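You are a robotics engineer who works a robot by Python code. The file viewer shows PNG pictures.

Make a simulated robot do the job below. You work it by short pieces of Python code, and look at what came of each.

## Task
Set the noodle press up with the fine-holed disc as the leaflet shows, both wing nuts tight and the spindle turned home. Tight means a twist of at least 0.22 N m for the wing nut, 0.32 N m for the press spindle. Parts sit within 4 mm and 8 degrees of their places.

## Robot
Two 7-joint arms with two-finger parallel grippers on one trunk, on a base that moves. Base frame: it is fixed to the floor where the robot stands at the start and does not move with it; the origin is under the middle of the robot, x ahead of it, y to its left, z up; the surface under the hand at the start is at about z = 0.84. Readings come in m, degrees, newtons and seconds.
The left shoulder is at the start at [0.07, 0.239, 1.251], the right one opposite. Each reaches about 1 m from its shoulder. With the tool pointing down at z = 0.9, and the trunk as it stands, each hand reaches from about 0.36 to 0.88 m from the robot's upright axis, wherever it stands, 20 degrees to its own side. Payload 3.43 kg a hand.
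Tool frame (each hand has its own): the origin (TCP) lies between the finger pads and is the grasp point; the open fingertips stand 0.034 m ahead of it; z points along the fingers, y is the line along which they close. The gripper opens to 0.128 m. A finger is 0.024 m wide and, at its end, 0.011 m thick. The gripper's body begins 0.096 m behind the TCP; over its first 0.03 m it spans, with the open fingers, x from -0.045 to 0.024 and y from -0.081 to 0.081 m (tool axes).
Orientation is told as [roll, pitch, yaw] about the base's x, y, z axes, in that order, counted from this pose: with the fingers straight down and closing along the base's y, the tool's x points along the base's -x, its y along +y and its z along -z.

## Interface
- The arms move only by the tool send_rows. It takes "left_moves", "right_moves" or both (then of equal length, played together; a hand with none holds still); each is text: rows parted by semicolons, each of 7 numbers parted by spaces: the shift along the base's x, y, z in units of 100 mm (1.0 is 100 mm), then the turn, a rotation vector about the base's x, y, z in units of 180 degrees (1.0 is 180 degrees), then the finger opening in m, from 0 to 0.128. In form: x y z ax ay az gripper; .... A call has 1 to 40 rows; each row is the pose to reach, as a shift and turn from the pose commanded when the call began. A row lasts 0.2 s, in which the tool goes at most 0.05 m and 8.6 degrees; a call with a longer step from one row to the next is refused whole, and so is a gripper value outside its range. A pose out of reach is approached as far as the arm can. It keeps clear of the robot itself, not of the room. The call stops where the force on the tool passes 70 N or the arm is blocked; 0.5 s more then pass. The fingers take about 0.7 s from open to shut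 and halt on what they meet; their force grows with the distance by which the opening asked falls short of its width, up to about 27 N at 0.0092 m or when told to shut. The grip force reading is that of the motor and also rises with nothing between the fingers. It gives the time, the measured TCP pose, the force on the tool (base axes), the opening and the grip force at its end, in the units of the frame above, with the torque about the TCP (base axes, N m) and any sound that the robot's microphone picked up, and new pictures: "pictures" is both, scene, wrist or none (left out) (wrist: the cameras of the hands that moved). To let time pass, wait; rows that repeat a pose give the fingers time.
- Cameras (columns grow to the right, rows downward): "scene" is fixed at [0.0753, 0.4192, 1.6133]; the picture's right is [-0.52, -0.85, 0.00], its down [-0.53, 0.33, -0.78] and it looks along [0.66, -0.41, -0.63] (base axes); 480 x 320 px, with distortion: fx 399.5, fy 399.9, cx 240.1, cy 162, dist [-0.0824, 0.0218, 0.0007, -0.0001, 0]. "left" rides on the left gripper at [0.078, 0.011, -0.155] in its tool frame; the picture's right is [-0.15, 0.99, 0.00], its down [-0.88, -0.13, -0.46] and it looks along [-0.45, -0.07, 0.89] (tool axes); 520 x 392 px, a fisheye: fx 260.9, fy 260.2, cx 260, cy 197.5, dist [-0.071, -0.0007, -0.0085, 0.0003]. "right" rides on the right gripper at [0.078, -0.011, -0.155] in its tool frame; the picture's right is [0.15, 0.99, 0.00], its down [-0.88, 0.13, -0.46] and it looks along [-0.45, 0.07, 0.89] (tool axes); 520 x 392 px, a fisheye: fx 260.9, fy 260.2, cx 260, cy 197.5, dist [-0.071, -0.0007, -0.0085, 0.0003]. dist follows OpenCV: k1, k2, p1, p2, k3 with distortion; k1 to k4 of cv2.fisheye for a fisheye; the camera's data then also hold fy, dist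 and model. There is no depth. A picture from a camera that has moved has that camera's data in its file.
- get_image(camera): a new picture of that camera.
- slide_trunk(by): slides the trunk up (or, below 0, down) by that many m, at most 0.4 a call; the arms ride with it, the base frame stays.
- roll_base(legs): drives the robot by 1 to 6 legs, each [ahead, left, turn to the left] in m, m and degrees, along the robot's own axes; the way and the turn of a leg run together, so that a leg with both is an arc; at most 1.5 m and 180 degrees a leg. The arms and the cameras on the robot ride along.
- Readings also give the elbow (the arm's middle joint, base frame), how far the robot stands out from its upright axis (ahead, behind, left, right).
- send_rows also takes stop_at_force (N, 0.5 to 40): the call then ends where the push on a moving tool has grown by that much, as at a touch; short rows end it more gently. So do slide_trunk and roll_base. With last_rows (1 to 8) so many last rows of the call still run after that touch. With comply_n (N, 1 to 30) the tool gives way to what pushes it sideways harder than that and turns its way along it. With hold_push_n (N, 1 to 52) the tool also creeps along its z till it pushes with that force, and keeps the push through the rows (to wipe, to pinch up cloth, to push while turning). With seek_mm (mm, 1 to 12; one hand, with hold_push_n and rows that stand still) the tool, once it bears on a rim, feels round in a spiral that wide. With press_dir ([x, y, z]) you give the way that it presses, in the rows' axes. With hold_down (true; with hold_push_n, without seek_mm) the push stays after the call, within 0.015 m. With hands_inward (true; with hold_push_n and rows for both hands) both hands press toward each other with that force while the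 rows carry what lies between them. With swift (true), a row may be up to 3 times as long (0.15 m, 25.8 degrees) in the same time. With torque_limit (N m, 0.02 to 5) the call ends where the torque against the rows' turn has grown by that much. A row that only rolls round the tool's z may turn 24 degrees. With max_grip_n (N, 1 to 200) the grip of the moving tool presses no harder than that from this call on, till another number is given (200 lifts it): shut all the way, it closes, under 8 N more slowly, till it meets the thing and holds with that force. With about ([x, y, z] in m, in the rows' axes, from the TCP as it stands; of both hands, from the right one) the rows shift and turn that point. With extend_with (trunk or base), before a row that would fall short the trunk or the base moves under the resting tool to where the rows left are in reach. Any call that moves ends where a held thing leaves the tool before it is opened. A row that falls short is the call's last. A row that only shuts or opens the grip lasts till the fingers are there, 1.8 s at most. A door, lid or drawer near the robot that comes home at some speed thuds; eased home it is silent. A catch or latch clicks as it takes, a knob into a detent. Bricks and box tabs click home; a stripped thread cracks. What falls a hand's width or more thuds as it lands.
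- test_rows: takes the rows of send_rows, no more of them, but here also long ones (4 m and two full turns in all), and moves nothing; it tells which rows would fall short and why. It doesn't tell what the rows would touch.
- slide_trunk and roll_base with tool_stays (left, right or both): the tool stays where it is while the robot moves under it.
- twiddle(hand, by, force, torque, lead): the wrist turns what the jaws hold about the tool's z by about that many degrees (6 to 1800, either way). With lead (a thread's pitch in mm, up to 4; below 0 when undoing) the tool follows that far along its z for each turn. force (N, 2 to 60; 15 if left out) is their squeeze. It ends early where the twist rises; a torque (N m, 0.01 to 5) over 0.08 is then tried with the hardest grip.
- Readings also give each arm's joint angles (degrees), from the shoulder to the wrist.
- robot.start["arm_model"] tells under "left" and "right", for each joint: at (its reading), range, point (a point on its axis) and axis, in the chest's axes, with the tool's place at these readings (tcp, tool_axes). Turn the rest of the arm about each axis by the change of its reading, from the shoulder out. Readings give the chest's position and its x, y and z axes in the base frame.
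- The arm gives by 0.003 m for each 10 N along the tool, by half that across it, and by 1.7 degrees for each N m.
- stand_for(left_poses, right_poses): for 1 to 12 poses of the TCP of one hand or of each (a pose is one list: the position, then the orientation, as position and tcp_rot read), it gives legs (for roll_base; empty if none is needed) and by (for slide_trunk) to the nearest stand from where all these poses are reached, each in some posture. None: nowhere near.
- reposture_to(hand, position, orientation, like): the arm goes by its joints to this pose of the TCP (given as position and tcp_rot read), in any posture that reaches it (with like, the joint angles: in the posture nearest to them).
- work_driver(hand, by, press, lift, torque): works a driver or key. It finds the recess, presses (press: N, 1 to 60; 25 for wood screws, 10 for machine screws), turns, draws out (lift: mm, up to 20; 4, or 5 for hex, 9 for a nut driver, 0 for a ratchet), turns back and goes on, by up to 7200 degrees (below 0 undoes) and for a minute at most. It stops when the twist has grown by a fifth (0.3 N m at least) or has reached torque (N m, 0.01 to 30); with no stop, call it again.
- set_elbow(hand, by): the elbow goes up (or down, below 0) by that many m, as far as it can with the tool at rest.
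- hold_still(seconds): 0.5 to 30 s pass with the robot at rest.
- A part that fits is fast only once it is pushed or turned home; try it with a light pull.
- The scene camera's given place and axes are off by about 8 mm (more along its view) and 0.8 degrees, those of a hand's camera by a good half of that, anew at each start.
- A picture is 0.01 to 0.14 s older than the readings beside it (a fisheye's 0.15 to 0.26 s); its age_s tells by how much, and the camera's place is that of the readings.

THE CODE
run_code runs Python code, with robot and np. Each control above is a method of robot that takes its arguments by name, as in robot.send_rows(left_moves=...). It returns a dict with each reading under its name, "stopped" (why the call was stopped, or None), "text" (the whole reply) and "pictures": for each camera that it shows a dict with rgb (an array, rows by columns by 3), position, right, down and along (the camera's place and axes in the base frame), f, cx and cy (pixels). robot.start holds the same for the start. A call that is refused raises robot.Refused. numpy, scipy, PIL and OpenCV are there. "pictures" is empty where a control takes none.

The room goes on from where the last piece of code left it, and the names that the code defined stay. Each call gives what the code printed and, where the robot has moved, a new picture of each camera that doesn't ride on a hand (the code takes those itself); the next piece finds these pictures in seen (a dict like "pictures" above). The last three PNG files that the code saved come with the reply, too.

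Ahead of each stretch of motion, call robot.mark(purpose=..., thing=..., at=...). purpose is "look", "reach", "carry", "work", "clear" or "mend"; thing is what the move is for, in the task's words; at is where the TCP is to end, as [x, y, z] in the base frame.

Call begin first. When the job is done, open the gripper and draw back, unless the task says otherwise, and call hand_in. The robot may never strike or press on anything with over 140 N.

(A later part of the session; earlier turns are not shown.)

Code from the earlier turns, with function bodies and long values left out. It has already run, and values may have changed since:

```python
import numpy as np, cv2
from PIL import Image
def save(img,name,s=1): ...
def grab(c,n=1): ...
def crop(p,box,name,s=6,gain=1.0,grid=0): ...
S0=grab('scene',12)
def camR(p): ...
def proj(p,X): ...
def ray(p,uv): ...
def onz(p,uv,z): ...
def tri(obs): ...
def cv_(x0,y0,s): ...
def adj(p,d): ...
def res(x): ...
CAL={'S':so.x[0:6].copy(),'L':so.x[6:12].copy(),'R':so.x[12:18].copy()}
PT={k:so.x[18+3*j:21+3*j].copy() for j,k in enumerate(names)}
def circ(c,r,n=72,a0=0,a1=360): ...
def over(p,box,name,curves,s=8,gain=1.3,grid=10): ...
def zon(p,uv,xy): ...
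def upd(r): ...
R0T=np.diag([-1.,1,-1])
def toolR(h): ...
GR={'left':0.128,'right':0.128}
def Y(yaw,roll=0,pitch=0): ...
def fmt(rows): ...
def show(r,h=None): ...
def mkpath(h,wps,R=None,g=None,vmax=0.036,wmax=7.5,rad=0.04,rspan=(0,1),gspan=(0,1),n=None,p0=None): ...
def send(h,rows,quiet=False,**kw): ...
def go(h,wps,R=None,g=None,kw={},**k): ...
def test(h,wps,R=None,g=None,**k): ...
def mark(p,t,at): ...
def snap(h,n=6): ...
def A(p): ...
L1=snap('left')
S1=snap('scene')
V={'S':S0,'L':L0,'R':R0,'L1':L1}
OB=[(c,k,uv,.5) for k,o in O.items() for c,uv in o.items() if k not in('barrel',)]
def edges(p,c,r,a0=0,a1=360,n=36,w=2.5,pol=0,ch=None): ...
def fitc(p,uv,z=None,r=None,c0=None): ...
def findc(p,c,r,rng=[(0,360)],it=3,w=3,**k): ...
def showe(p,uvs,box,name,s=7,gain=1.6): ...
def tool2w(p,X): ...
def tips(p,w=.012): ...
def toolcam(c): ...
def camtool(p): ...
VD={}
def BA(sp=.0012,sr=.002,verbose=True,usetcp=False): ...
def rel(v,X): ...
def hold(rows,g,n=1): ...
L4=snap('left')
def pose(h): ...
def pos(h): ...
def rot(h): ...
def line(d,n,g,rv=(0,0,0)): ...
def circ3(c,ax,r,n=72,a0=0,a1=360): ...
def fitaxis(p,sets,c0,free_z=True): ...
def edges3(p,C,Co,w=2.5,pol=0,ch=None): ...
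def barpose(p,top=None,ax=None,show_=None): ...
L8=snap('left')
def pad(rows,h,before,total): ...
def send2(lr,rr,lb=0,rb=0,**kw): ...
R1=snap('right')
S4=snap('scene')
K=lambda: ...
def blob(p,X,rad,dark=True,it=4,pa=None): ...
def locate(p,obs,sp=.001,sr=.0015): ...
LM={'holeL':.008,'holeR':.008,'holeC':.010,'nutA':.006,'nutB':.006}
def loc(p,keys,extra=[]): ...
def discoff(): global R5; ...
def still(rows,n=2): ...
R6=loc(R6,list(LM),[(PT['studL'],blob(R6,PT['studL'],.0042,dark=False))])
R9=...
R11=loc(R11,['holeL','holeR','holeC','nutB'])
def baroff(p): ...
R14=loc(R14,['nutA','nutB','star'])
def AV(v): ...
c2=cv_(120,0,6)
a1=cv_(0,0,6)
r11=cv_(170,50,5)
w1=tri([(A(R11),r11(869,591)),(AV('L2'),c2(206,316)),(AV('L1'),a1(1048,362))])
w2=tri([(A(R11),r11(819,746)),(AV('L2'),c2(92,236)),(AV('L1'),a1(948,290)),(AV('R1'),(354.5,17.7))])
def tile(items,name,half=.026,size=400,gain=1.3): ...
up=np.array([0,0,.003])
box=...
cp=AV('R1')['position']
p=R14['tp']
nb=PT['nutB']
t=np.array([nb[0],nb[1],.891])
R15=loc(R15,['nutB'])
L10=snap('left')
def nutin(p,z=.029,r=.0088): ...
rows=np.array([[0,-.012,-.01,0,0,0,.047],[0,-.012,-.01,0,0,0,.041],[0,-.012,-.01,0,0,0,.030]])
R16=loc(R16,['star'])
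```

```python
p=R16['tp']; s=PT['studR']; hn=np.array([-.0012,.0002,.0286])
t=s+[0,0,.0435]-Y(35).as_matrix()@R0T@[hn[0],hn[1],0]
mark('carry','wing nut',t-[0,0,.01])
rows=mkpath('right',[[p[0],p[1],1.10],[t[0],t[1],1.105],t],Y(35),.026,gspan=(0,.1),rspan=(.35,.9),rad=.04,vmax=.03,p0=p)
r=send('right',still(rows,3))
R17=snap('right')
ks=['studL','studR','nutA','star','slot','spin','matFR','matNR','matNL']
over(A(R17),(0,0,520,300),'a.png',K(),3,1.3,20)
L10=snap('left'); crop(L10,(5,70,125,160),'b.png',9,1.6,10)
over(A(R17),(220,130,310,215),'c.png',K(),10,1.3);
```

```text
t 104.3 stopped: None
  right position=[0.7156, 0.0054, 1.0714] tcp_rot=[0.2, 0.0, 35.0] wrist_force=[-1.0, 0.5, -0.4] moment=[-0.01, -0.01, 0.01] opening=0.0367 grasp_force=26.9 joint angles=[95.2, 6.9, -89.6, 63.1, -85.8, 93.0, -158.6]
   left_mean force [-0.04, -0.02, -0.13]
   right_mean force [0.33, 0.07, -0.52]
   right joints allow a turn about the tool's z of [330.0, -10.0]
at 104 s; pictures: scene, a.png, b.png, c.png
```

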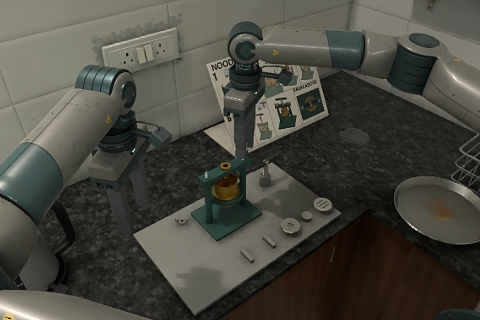

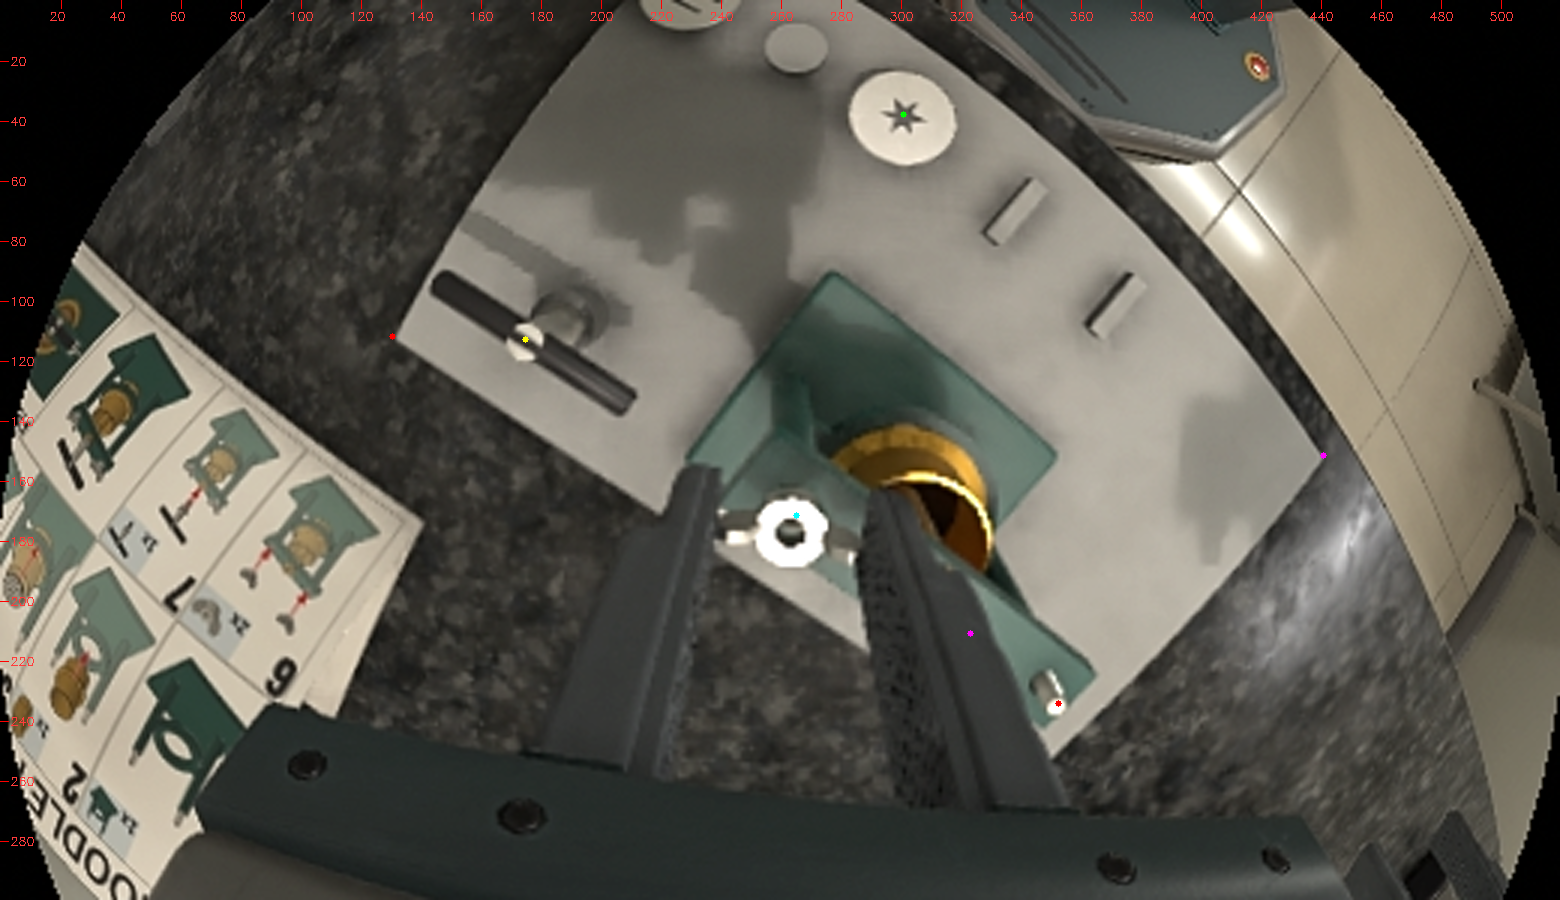

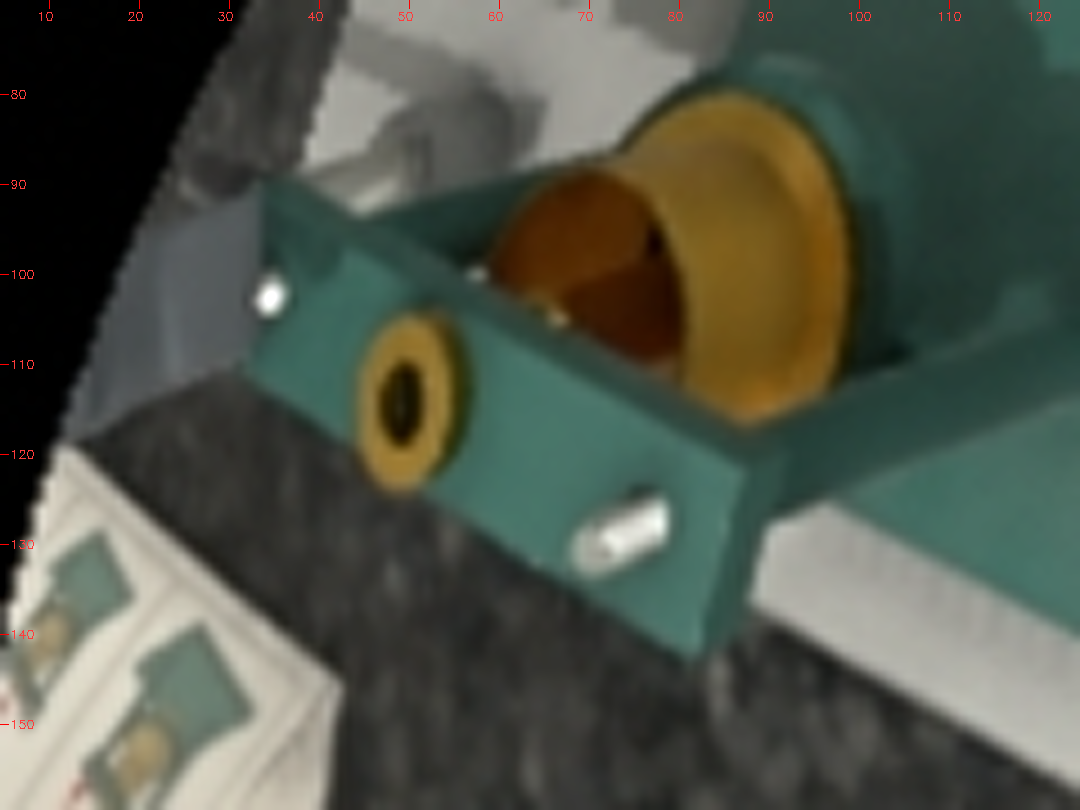

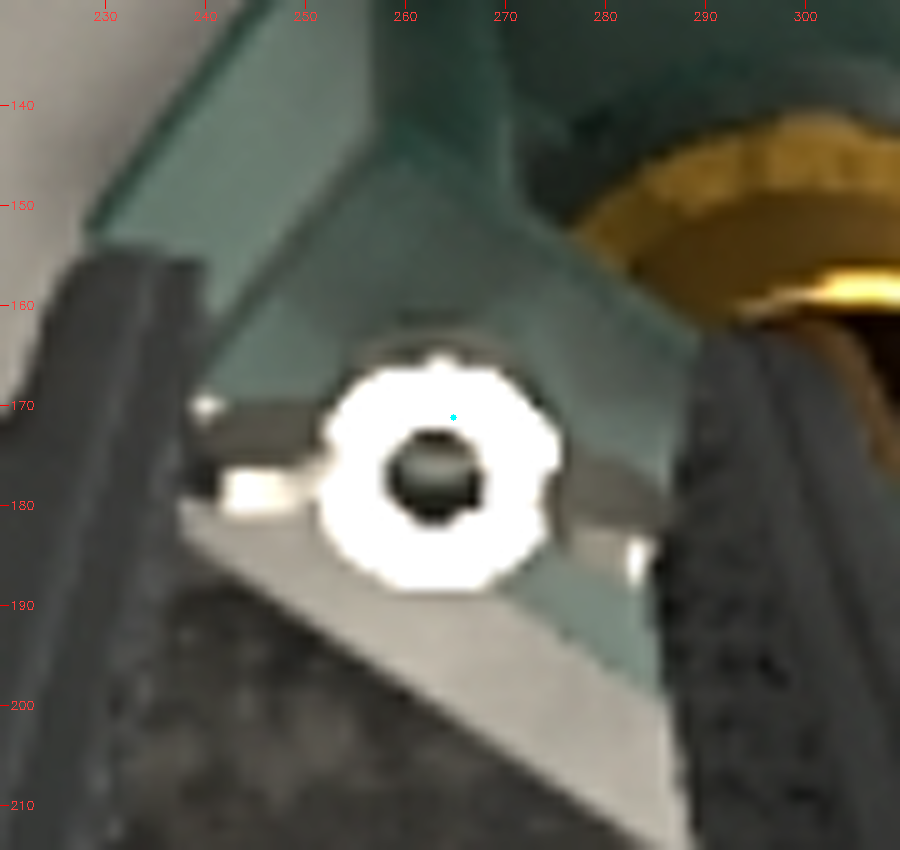

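```python
def zt(p,keys,name,h=12,s=16,gain=1.2):
    """tiles centred on the predicted pixel of each key; the centre of each tile is at 192,192"""
    ims=[]; pa=A(p); size=2*h*s
    for k in keys:
        u=proj(pa,PT[k])[0]; M=np.float32([[s,0,size/2-s*u[0]],[0,s,size/2-s*u[1]]])
        im=np.clip(cv2.warpAffine(p['rgb'],M,(size,size),flags=cv2.INTER_CUBIC)*gain,0,255).astype(np.uint8)
        cv2.drawMarker(im,(size//2,size//2),(255,0,0),0,14,1); cv2.putText(im,k,(5,15),0,.5,(255,0,0),1); ims.append(im)
    while len(ims)%3: ims.append(ims[0]*0)
    Image.fromarray(np.vstack([np.hstack(ims[i:i+3]) for i in range(0,len(ims),3)])).save(name)
    U={k:proj(pa,PT[k])[0] for k in keys}
    return lambda k,X,Y_: U[k]+(np.array([X%size,Y_%size])-size/2)/s
z17=zt(R17,['studL','spin','star','matFR','matNL','studR'],'a.png')
print(blob(R17,PT['star'],.015)-proj(A(R17),PT['star']))
```

```text
[[0.0643 0.4892]]
at 104 s; pictures: a.png
```

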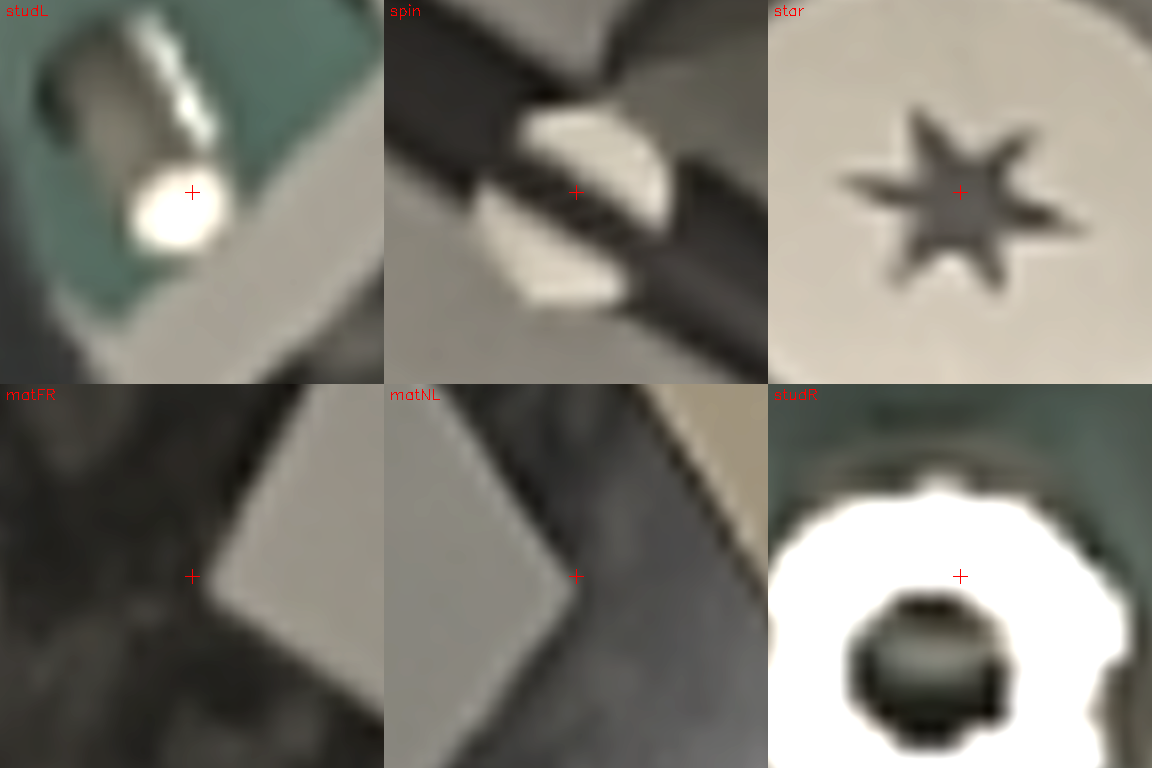

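```python
V['R17']=R17
for k,X,Y_,s in [('studL',180,208,.3),('spin',571,204,.3),('star',961,200,.3),('matFR',198,595,.5),('matNL',580,588,.5)]: OB.append(('R17',k,z17(k,X,Y_),s))
V['R6']=R6; V['R9']=R9
for nm in ('R6','R9'):
    p=V[nm]
    for k in ['holeL','holeR','holeC','nutA','nutB','star']: OB.append((nm,k,blob(p,PT[k],LM[k]),.4))
    OB.append((nm,'studL',blob(p,PT['studL'],.0042,dark=False),.3))
OB.append(('R9','studR',cv_(190,90,6)(384,765),.5))
import time; t0=time.time(); BA(sp=.001,sr=.001,verbose=False); print(time.time()-t0)
print({k:PT[k] for k in('BT','ring','studL','studR','spin','nutA','nutB')},CAL)
R17l=adj(R17,VD['R17']); R17l['tp'],R17l['tR']=camtool(R17l)
hn=nutin(R17l,.0286); nb_=R17l['tp']+R17l['tR']@(hn+[0,0,.009]); print(R17l['tp'],nb_-PT['studR'])
```

```text
cost 73.71859744411249 outl [('R6', 'star', array([-0.1, -0.9]))] tip [-0.0004  0.0008]
3.662811517715454
{'BT': array([0.7119, 0.0614, 0.9768]), 'ring': array([0.7121, 0.0613, 0.9362]), 'studL': array([0.7059, 0.1151, 1.0274]), 'studR': array([0.7182, 0.0078, 1.0274]), 'spin': array([ 0.7595, -0.0939,  0.9356]), 'nutA': array([0.7472, 0.1729, 0.8613]), 'nutB': array([0.6305, 0.0663, 0.8613])} {'S': array([ 0.0007, -0.0034, -0.0071, -0.0008, -0.0066, -0.0053]), 'L': array([ 0.0045,  0.001 ,  0.0018, -0.0044, -0.0035, -0.0033]), 'R': array([-0.0019,  0.003 ,  0.0021,  0.0003,  0.0051,  0.0003])}
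hole [-0.0013  0.0001  0.0286] rim [-0.0013  0.0002  0.0286] 0.0093 0.00017
[0.7168 0.0049 1.0705] [-0.0006 -0.0019  0.0056]
at 104 s; pictures: none, as the robot has not moved
```

```python
def hub(p,pa=None):
    """centre of the spindle hub's two bright halves"""
    return blob(p,PT['spin'],.0095,dark=False)
def locR(p,keys=('star',),stud='studL',spin=True):
    for i in range(2):
        ex=[(PT[stud],blob(p,PT[stud],.0036,dark=False))] if stud else []
        if spin: ex.append((PT['spin'],hub(p)))
        obs=[(PT[k],blob(p,PT[k],LM[k])) for k in keys]+ex
        p=locate(p if i==0 else p0_,obs,sp=.0012,sr=.0008) if i else (p0_:=p) and locate(p,obs,sp=.0012,sr=.0008)
    return p
_=locR(R17)
g=GR['right']
rows=line([.0005,.0016,-.0035],2,g); rows[:,:2]=rows[-1,:2]
r=send('right',still(rows,3))
R18=locR(snap('right')); nb_=R18['tp']+R18['tR']@(hn+[0,0,.009]); print(nb_-PT['studR'])
z17=zt(R18,['studL','spin','studR'],'a.png')
```

```text
located [0.7167 0.0047 1.0704] shift [-0.0009 -0.0005 -0.0004] res [-0.1  0.2  0.1  0.1  0.  -0.4]
located [0.7167 0.0046 1.0704] shift [-0.0009 -0.0006 -0.0003] res [-0.1  0.2  0.1  0.  -0.  -0.3]
t 105.4 stopped: None
  right position=[0.7177, 0.0069, 1.0674] tcp_rot=[0.2, 0.0, 35.0] wrist_force=[0.1, -0.3, 0.4] moment=[0.01, -0.01, 0.0] opening=0.0367 grasp_force=26.7 joint angles=[94.9, 6.5, -89.7, 62.6, -86.0, 92.8, -158.7]
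   left_mean force [-0.15, 0.0, 0.25]
   right_mean force [0.22, 0.0, -0.09]
   right joints allow a turn about the tool's z of [330.0, -10.0]
located [0.7172 0.0077 1.0671] shift [-0.0014  0.0011 -0.0009] res [-0.2  0.1 -0.   0.2  0.5 -1. ]
located [0.7173 0.0075 1.0675] shift [-0.0012  0.0009 -0.0005] res [-0.   0.2  0.1 -0.   0.  -0.1]
[-0.0001  0.0007  0.0025]
at 105 s; pictures: scene, a.png
```

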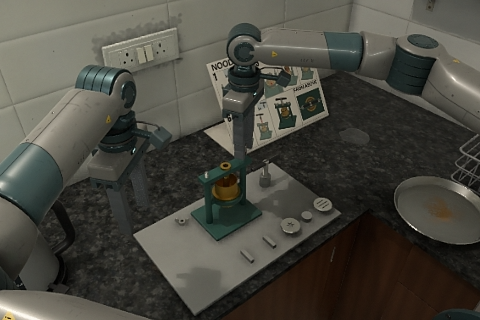

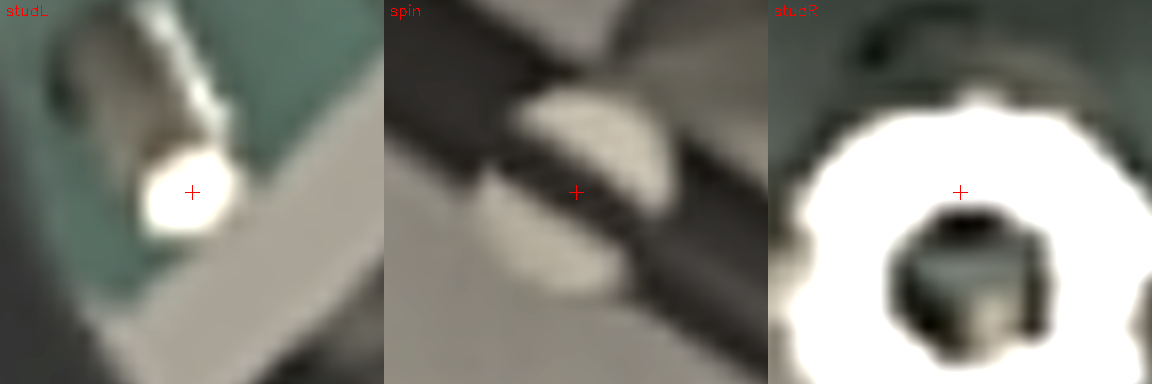

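```python
rows=line([0,0,-.016],8,g); rows[:,1]=-.004
r=send('right',rows,stop_at_force=3)
R18=locR(snap('right')); h2=nutin(R18,.0286); nb_=R18['tp']+R18['tR']@(h2+[0,0,.009]); print(nb_-PT['studR'])
over(A(R18),(220,130,310,215),'c.png',[[PT['studR']]],10,1.3);
S5=snap('scene');crop(S5,(220,135,270,180),'b.png',16,1.5,10);
```

```text
t 107.6 stopped: stopped in row 8 (right hand): the force on the tool changed by as much as was asked; the commanded pose now lies on the row's line, as far along as the tool got
  right position=[0.7181, 0.008, 1.0554] tcp_rot=[0.2, -0.3, 34.8] wrist_force=[1.7, 1.6, -2.0] moment=[-0.01, -0.07, 0.03] opening=0.0367 grasp_force=26.8 joint angles=[94.0, 6.9, -90.0, 63.6, -86.7, 91.6, -158.2]
   right joints allow a turn about the tool's z of [330.0, -10.0]
   stopped in row 8 (right hand) the force on the tool changed by as much as was asked; the commanded pose now lies on the row's line, as far along as the tool got
located [0.7174 0.0074 1.0551] shift [ 0.0003 -0.001  -0.0015] res [ 0.1  0.1 -0.3  0.   0.1 -0.2]
located [0.7174 0.0074 1.055 ] shift [ 0.0003 -0.001  -0.0015] res [ 0.1  0.1 -0.3  0.   0.1 -0.2]
hole [-0.0024  0.0003  0.0286] rim [-0.0014  0.0001  0.0286] 0.0093 0.00019
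[ 0.0003  0.0006 -0.0099]
at 108 s; pictures: scene, c.png, b.png
```

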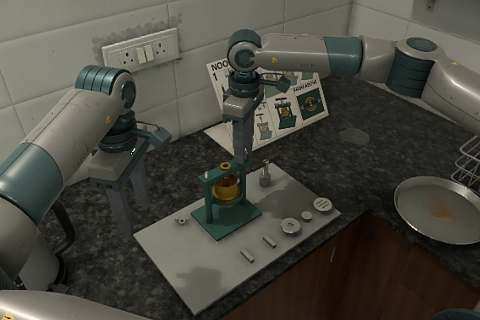

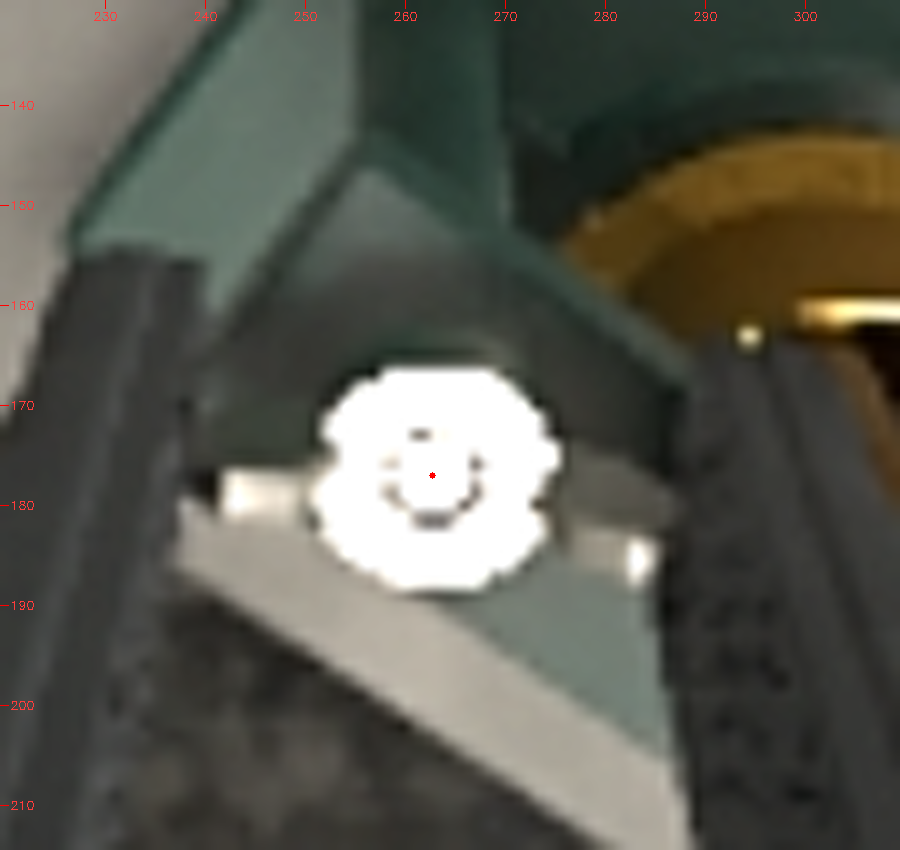

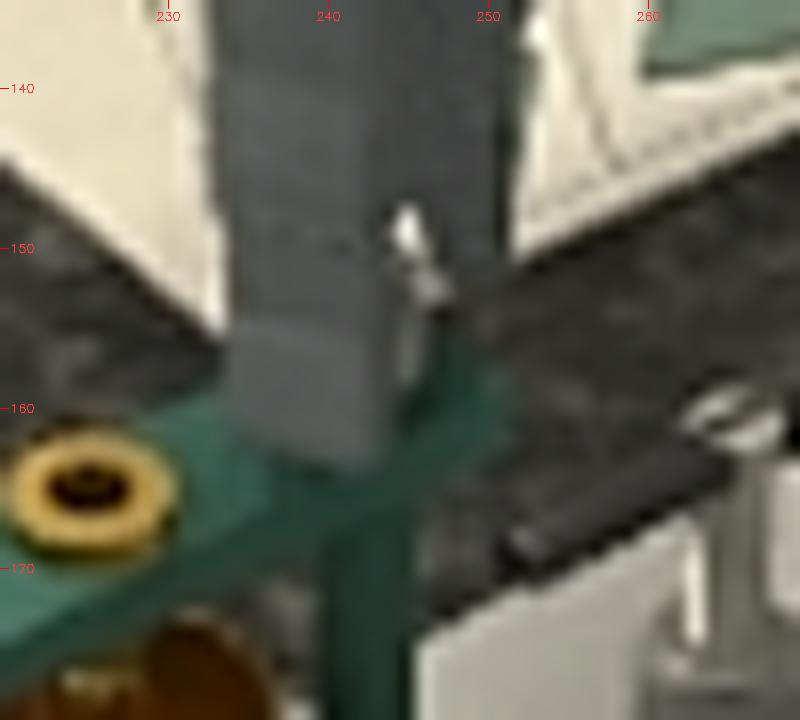

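```python
def turnrows(deg,step,g,dz=0,ease=True):
    n=int(np.ceil(abs(deg)/step))+(1 if ease else 0)
    w=np.ones(n); 
    if ease: w[0]=w[-1]=.5
    u=np.cumsum(w)/w.sum()
    return np.c_[np.zeros((n,2)),u*dz*10,np.zeros((n,2)),u*deg/180,np.full(n,g)]
ab=R18['tR']@[h2[0],h2[1],0]; ab[2]=0
rows=turnrows(-320,14,g); print(len(rows),robot.test_rows(right_moves=fmt(rows))['text'])
mark('work','wing nut',R18['tp'])
try:
    r=send('right',still(rows,2),about=[float(v) for v in ab],hold_push_n=2,torque_limit=.1)
except robot.Refused as e: print('refused',e)
R19=snap('right'); print(R19['tp']); nutin(R19,.0286)
over(A(R19),(0,0,520,300),'a.png',K(),2,1.3,20)
over(A(R19),(220,130,310,215),'c.png',[[PT['studR']]],10,1.3);
S5=snap('scene');crop(S5,(190,135,270,245),'b.png',8,1.5,10);
```

```text
24 every row is in reach
t 113.0 stopped: None
  right position=[0.7181, 0.0081, 1.0543] tcp_rot=[0.4, 0.0, 74.8] wrist_force=[-0.2, 4.6, 2.0] moment=[0.12, -0.07, 0.03] opening=0.0367 grasp_force=26.2 joint angles=[97.2, 6.3, -96.8, 62.4, -80.7, 87.9, 160.9]
   left_mean force [-0.12, -0.56, -0.22]
   right_mean force [0.02, 4.03, 1.97]
   right joints allow a turn about the tool's z of [10.0, -330.0]
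[0.7175 0.0082 1.0558]
hole [ 0.0008 -0.0004  0.0286] rim [-0.0014  0.      0.0286] 0.0093 0.00016
at 113 s; pictures: scene, a.png, c.png, b.png
```

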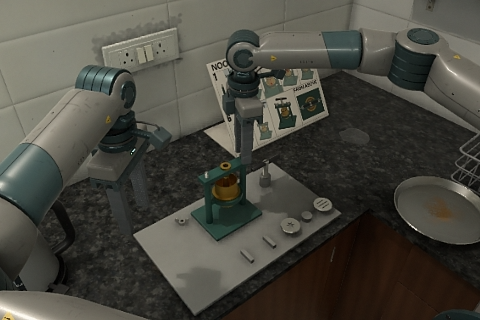

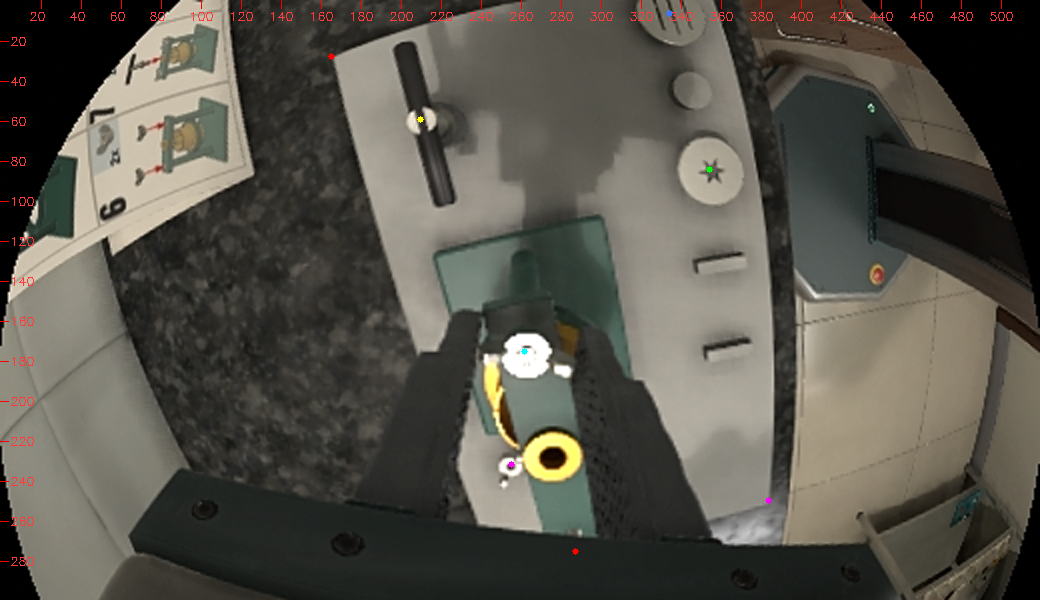

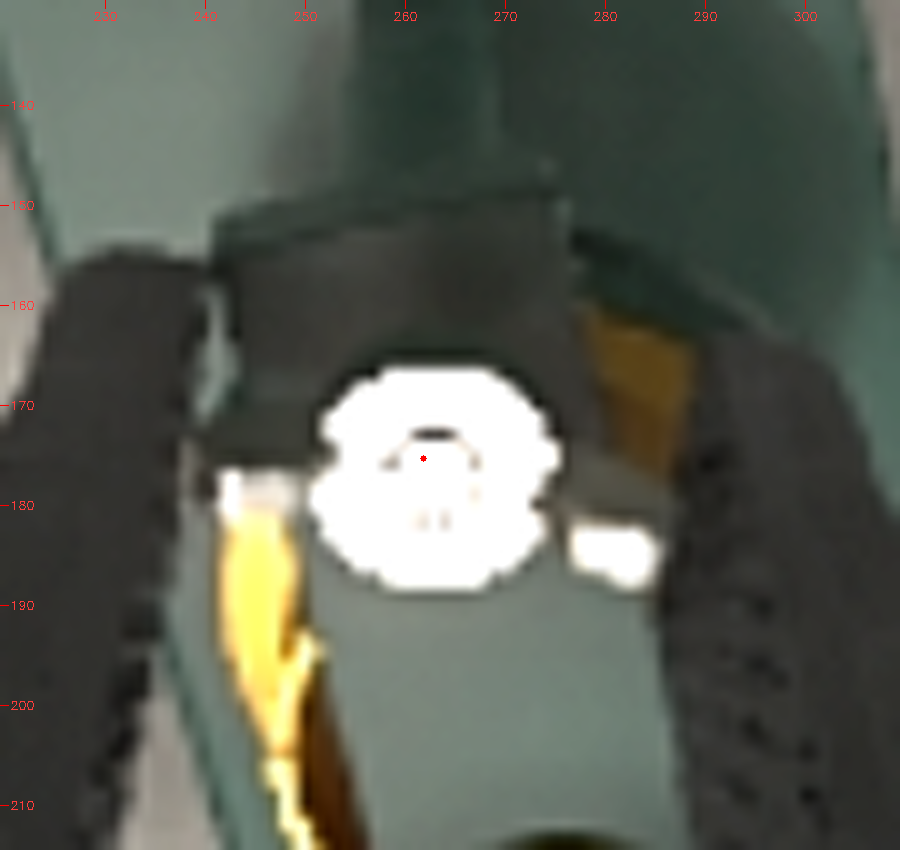

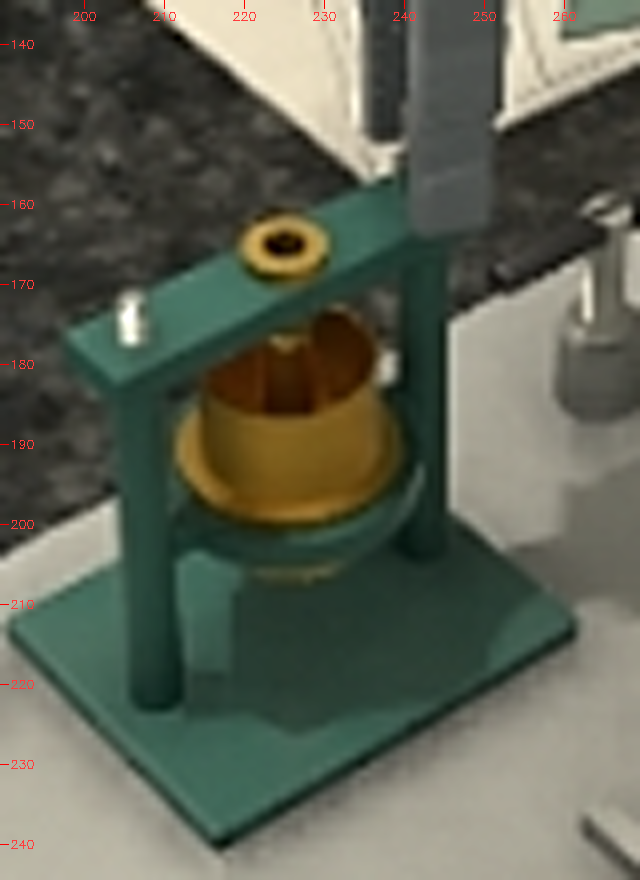

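```python
R19=locR(R19,('star','nutA'),stud=None)
def back(h,deg,shift=(0,0,0),g=.049):
    rows=turnrows(deg,23,g); u=rows[:,5]/rows[-1,5]; rows[:,:3]=np.outer(np.ones(len(u)),shift)*10
    first=np.array([[0,0,0,0,0,0,g]]); return np.vstack([first,rows])
rows=back('right',270,(.0004,.0016,0.0))
try: r=send('right',still(rows,2))
except robot.Refused as e: print('refused',e)
R20=locR(snap('right'))
print((PT['studR']-R20['tp'])@R20['tR'])
over(A(R20),(220,130,310,215),'c.png',[[PT['studR']]],10,1.0);
S5=snap('scene');crop(S5,(220,135,270,180),'b.png',16,1.5,10);
```

```text
located [0.7177 0.0072 1.0542] shift [ 0.0003 -0.001  -0.0016] res [-0.7 -0.5  0.3  0.1  0.1  0.1]
located [0.7178 0.0072 1.0542] shift [ 0.0003 -0.001  -0.0016] res [-0.7 -0.5  0.3  0.   0.1  0.1]
t 117.5 stopped: None
  right position=[0.7176, 0.0087, 1.0538] tcp_rot=[0.2, 0.1, -15.1] wrist_force=[-0.7, -0.7, -0.1] moment=[0.02, 0.01, 0.03] opening=0.049 grasp_force=0.1 joint angles=[93.6, 6.4, -89.5, 62.6, -87.2, 92.2, -108.7]
   left_mean force [-0.21, -0.53, -0.46]
   right_mean force [0.09, -0.09, -0.1]
   right joints allow a turn about the tool's z of [280.0, -60.0]
located [0.7179 0.008  1.0539] shift [-0.0008  0.0006 -0.0008] res [ 1.1 -0.5 -0.1  1.5 -0.2 -4.2]
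located [0.7179 0.0082 1.0536] shift [-0.0008  0.0008 -0.0011] res [ 1.  -0.5 -0.2  1.6 -0.1 -5.2]
[-0.0005 -0.0004  0.0262]
at 117 s; pictures: scene, c.png, b.png
```

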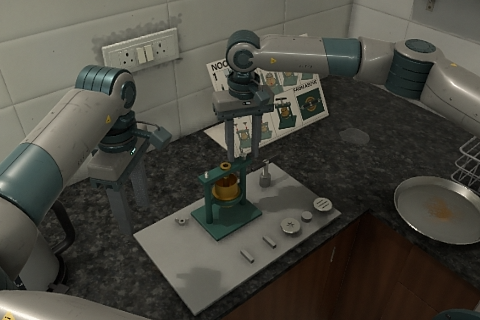

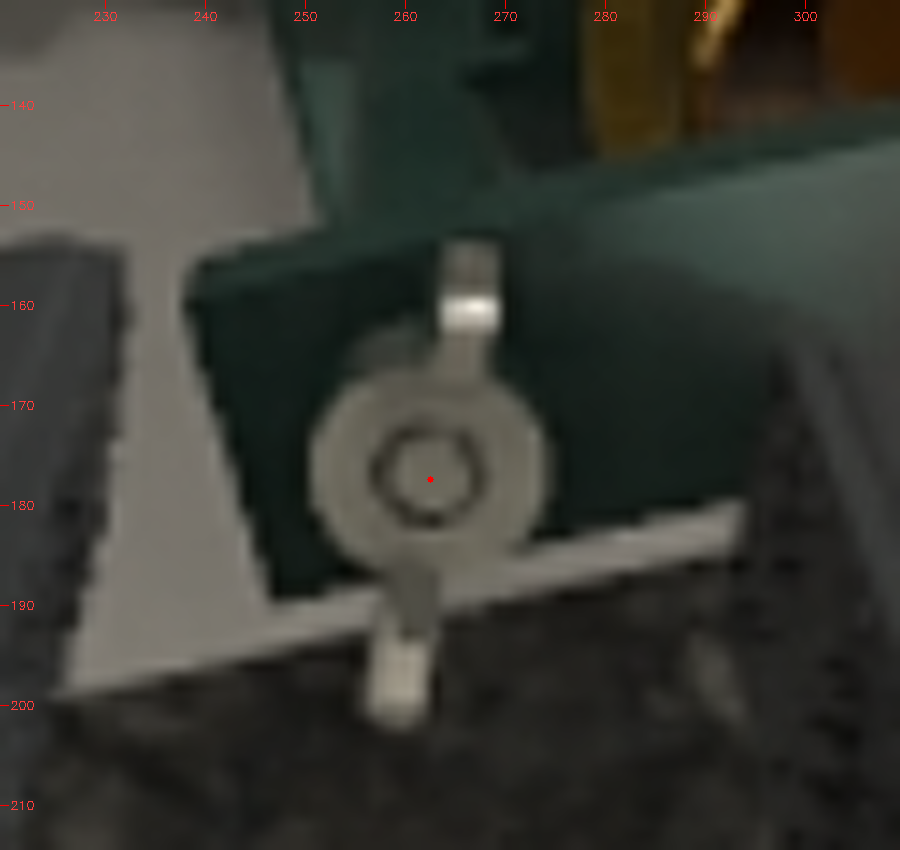

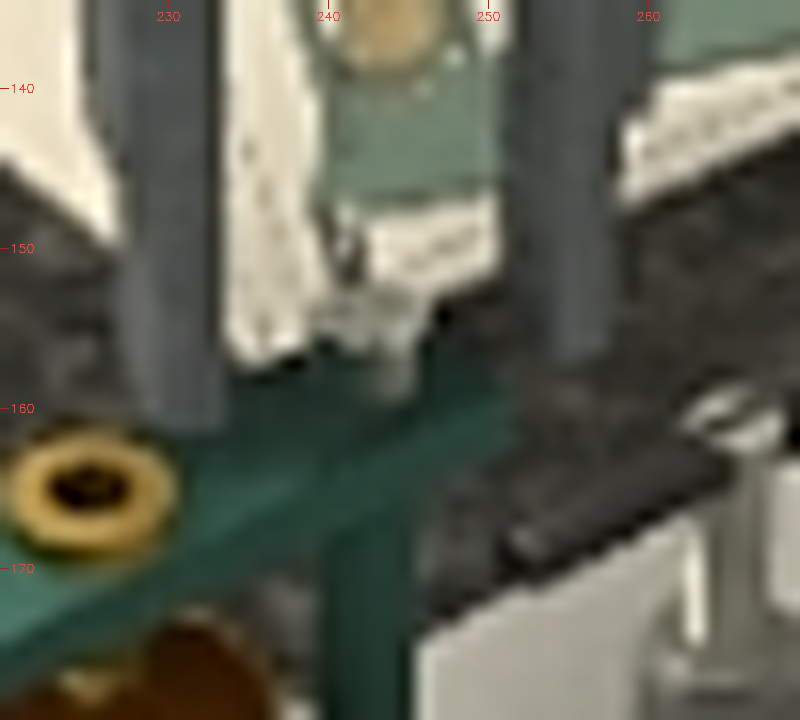

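```python
def stroke(h,deg,w,step=16,tl=.1,push=2,shift=(0,0,0)):
    g=max(w-.011,0); s=np.array(shift)*10
    r=send(h,np.array([[*s,0,0,0,w+.005],[*s,0,0,0,g]]),quiet=True)
    print('grip',r[h+'_opening'],r[h+'_grasp_force'],r[h+'_wrist_force'],r[h+'_moment'],r[h+'_position'])
    j0=r[h+'_joint angles'][6]; y0=r[h+'_tcp_rot'][2]
    r=send(h,still(turnrows(-deg,step,g),1),hold_push_n=push,torque_limit=tl)
    print('turned',(y0-r[h+'_tcp_rot'][2])%360); return r
r=stroke('right',270,.018,shift=(.0002,-.0003,0))
R21=snap('right'); R21=locR(R21,('star','nutA'),stud=None)
over(A(R21),(220,130,310,215),'c.png',[[PT['studR']]],10,1.0);
```

```text
grip 0.0168 25.3 [-1.1, 1.2, -0.2] [0.0, 0.0, 0.01] [0.7182, 0.0074, 1.0529]
t 122.7 stopped: None
  right position=[0.7187, 0.0086, 1.0522] tcp_rot=[0.3, -0.2, 74.9] wrist_force=[-0.2, 2.7, 2.0] moment=[-0.01, 0.0, 0.02] opening=0.0168 grasp_force=25.7 joint angles=[95.6, 6.4, -93.9, 62.5, -83.4, 89.5, 161.1]
   right joints allow a turn about the tool's z of [10.0, -330.0]
turned 270.1
located [0.7178 0.0083 1.0519] shift [ 0.0005 -0.0003 -0.0008] res [-0.7 -0.9  1.1  0.1  0.   0.2]
located [0.7178 0.0083 1.0519] shift [ 0.0004 -0.0003 -0.0008] res [-0.7 -0.9  1.1  0.1  0.   0.2]
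at 123 s; pictures: scene, c.png
```

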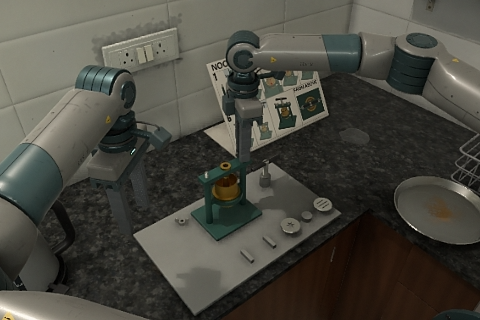

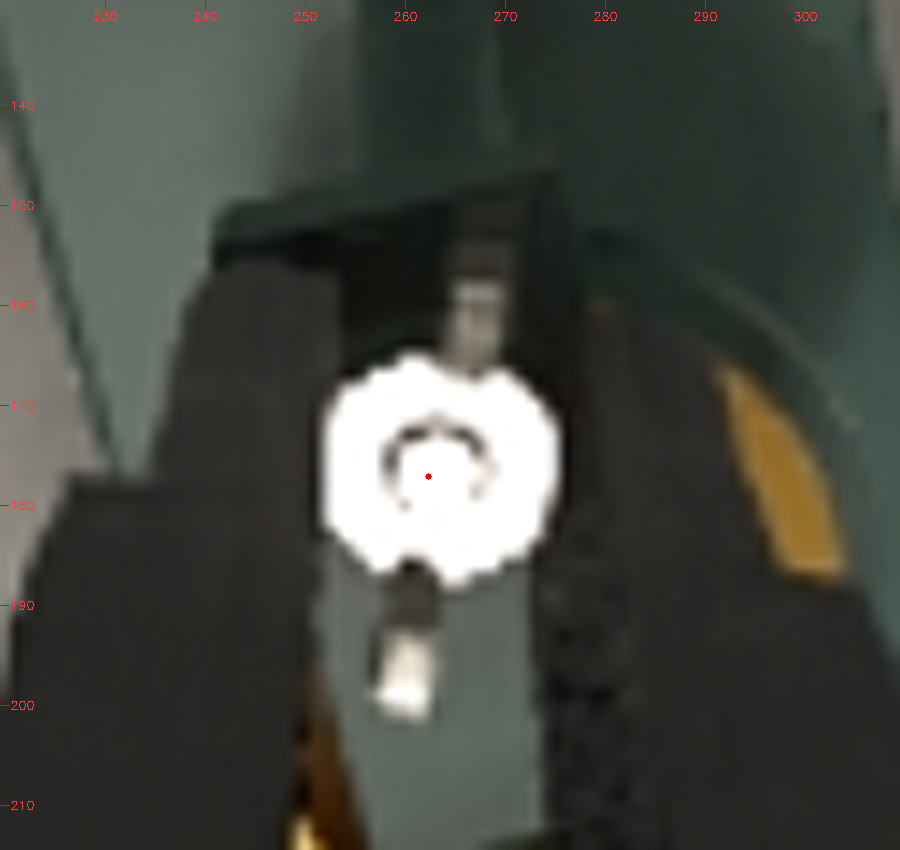

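```python
r=send('right',back('right',270,(0,0,.0008)),quiet=True)
r=stroke('right',270,.037,step=13)
R21=snap('right'); R21=locR(R21,('star',),stud=None)
over(A(R21),(220,130,310,215),'c.png',[[PT['studR']]],8,1.0);
if not r['stopped']:
    r=send('right',still(back('right',270,(0,0,.0005)),1),quiet=True)
    R20=snap('right'); over(A(R20),(220,130,310,215),'a.png',[[PT['studR']]],10,1.5)
```

```text
grip 0.0365 27.4 [0.9, 0.5, -0.2] [0.04, -0.03, 0.01] [0.7177, 0.0075, 1.0533]
t 132.1 stopped: None
  right position=[0.7189, 0.0086, 1.0517] tcp_rot=[0.2, -0.1, 74.8] wrist_force=[-1.0, 4.4, 0.3] moment=[0.06, -0.03, 0.06] opening=0.0365 grasp_force=26.9 joint angles=[94.7, 6.4, -92.1, 62.5, -85.0, 90.5, 161.1]
   right joints allow a turn about the tool's z of [10.0, -330.0]
turned 270.3
located [0.7179 0.0084 1.0499] shift [ 0.0009 -0.0013 -0.0022] res [-0.3 -0.5  0.2  0.2]
located [0.7178 0.0084 1.0498] shift [ 0.0008 -0.0014 -0.0024] res [-0.3 -0.5  0.2  0.2]
at 137 s; pictures: scene, c.png, a.png
```

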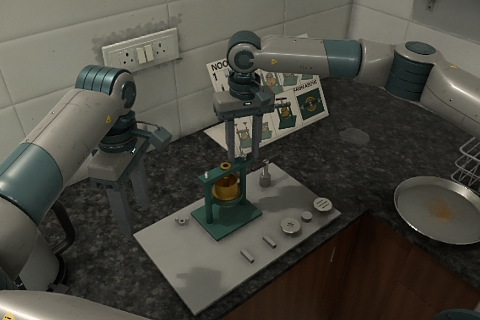

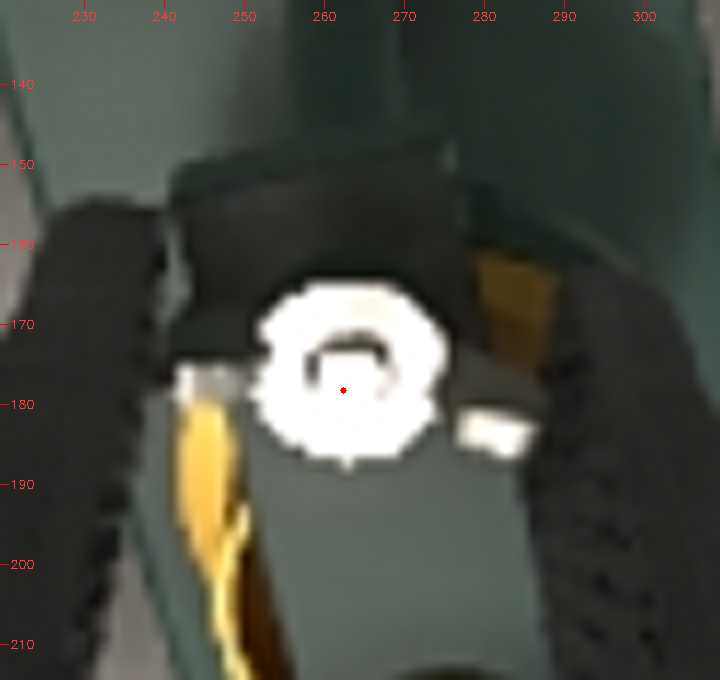

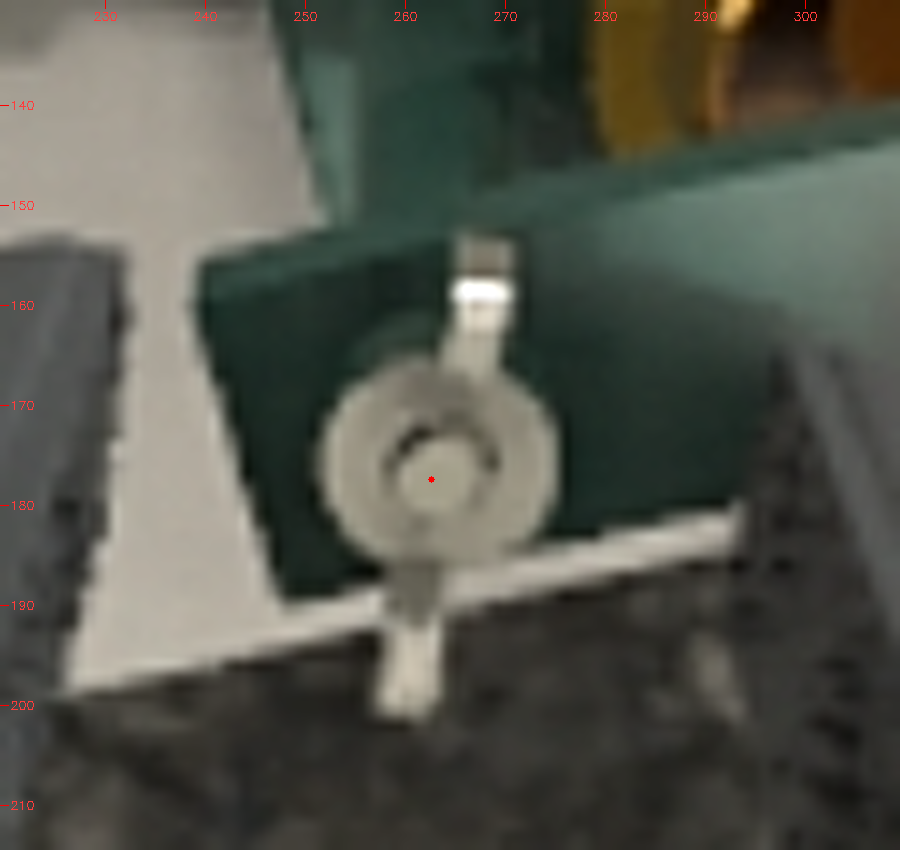

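```python
r=stroke('right',270,.018,step=13,shift=(0,.0003,-.001))
if not r['stopped']:
    r=send('right',back('right',270,(0,0,.0003)),quiet=True)
    r=stroke('right',270,.037,step=11)
R21=snap('right'); over(A(R21),(220,130,310,215),'c.png',[[PT['studR']]],8,1.0);
```

```text
grip 0.0166 25.5 [1.4, -0.5, 0.6] [-0.01, 0.03, 0.03] [0.7192, 0.009, 1.052]
t 142.2 stopped: None
  right position=[0.7193, 0.0075, 1.0507] tcp_rot=[0.3, -0.1, 74.9] wrist_force=[-1.8, 2.1, 3.0] moment=[0.01, -0.05, 0.02] opening=0.0166 grasp_force=25.1 joint angles=[94.0, 6.4, -91.0, 62.4, -86.1, 91.2, 161.2]
   right joints allow a turn about the tool's z of [10.0, -330.0]
turned 270.3
grip 0.0367 26.9 [0.7, -0.9, -0.4] [-0.04, 0.0, 0.0] [0.7187, 0.0074, 1.0498]
t 152.8 stopped: None
  right position=[0.7189, 0.009, 1.0483] tcp_rot=[0.4, 0.1, 74.7] wrist_force=[-2.0, 2.9, 1.8] moment=[0.01, 0.0, 0.01] opening=0.0367 grasp_force=26.8 joint angles=[93.6, 6.2, -90.3, 62.0, -86.7, 91.6, 161.2]
   right joints allow a turn about the tool's z of [10.0, -330.0]
turned 270.2
at 153 s; pictures: scene, c.png
```

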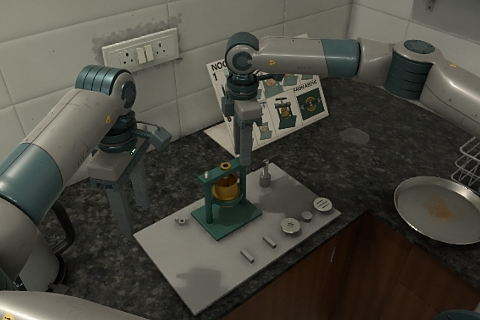

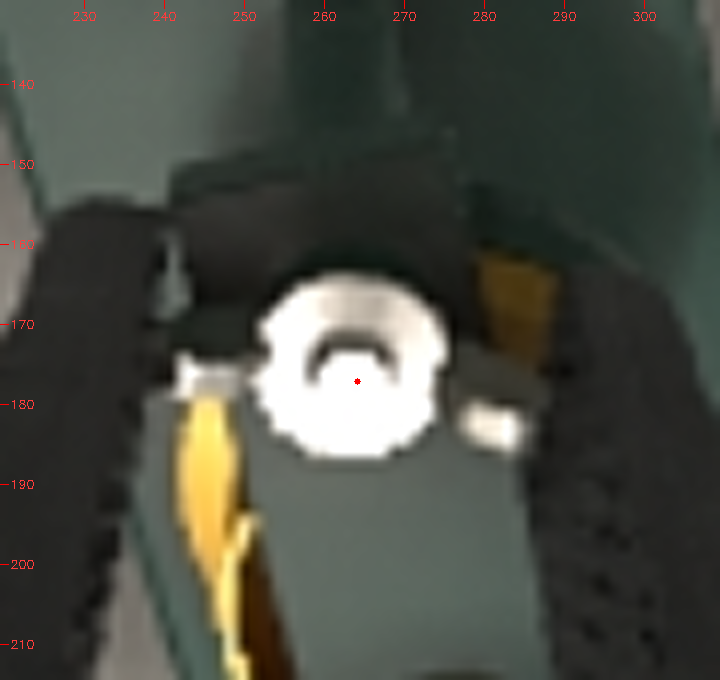

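```python
r=send('right',still(back('right',270,(-.0002,0,.0018)),1),quiet=True)
R20=snap('right'); over(A(R20),(220,130,310,215),'a.png',[[PT['studR']]],10,1.5)
S5=snap('scene');crop(S5,(220,135,270,180),'b.png',16,1.5,10);
r=stroke('right',270,.018,step=10)
R21=snap('right'); over(A(R21),(220,130,310,215),'c.png',[[PT['studR']]],8,1.0);
```

```text
grip 0.0167 25.5 [0.4, 1.1, 0.0] [0.01, -0.04, 0.01] [0.7193, 0.0085, 1.0498]
t 159.2 stopped: stopped in row 7 (right hand): the torque grew by the amount asked; the commanded pose is now the measured one
  right position=[0.7176, 0.0097, 1.0503] tcp_rot=[-0.1, 0.0, -60.4] wrist_force=[-1.2, 0.9, 0.4] moment=[-0.01, 0.02, -0.08] opening=0.0167 grasp_force=26.1 joint angles=[92.6, 6.4, -88.2, 62.8, -88.8, 92.9, -63.1]
   right joints allow a turn about the tool's z of [230.0, -100.0]
   stopped in row 7 (right hand) the torque grew by the amount asked; the commanded pose is now the measured one
turned 45.3
at 159 s; pictures: scene, a.png, b.png, c.png
```

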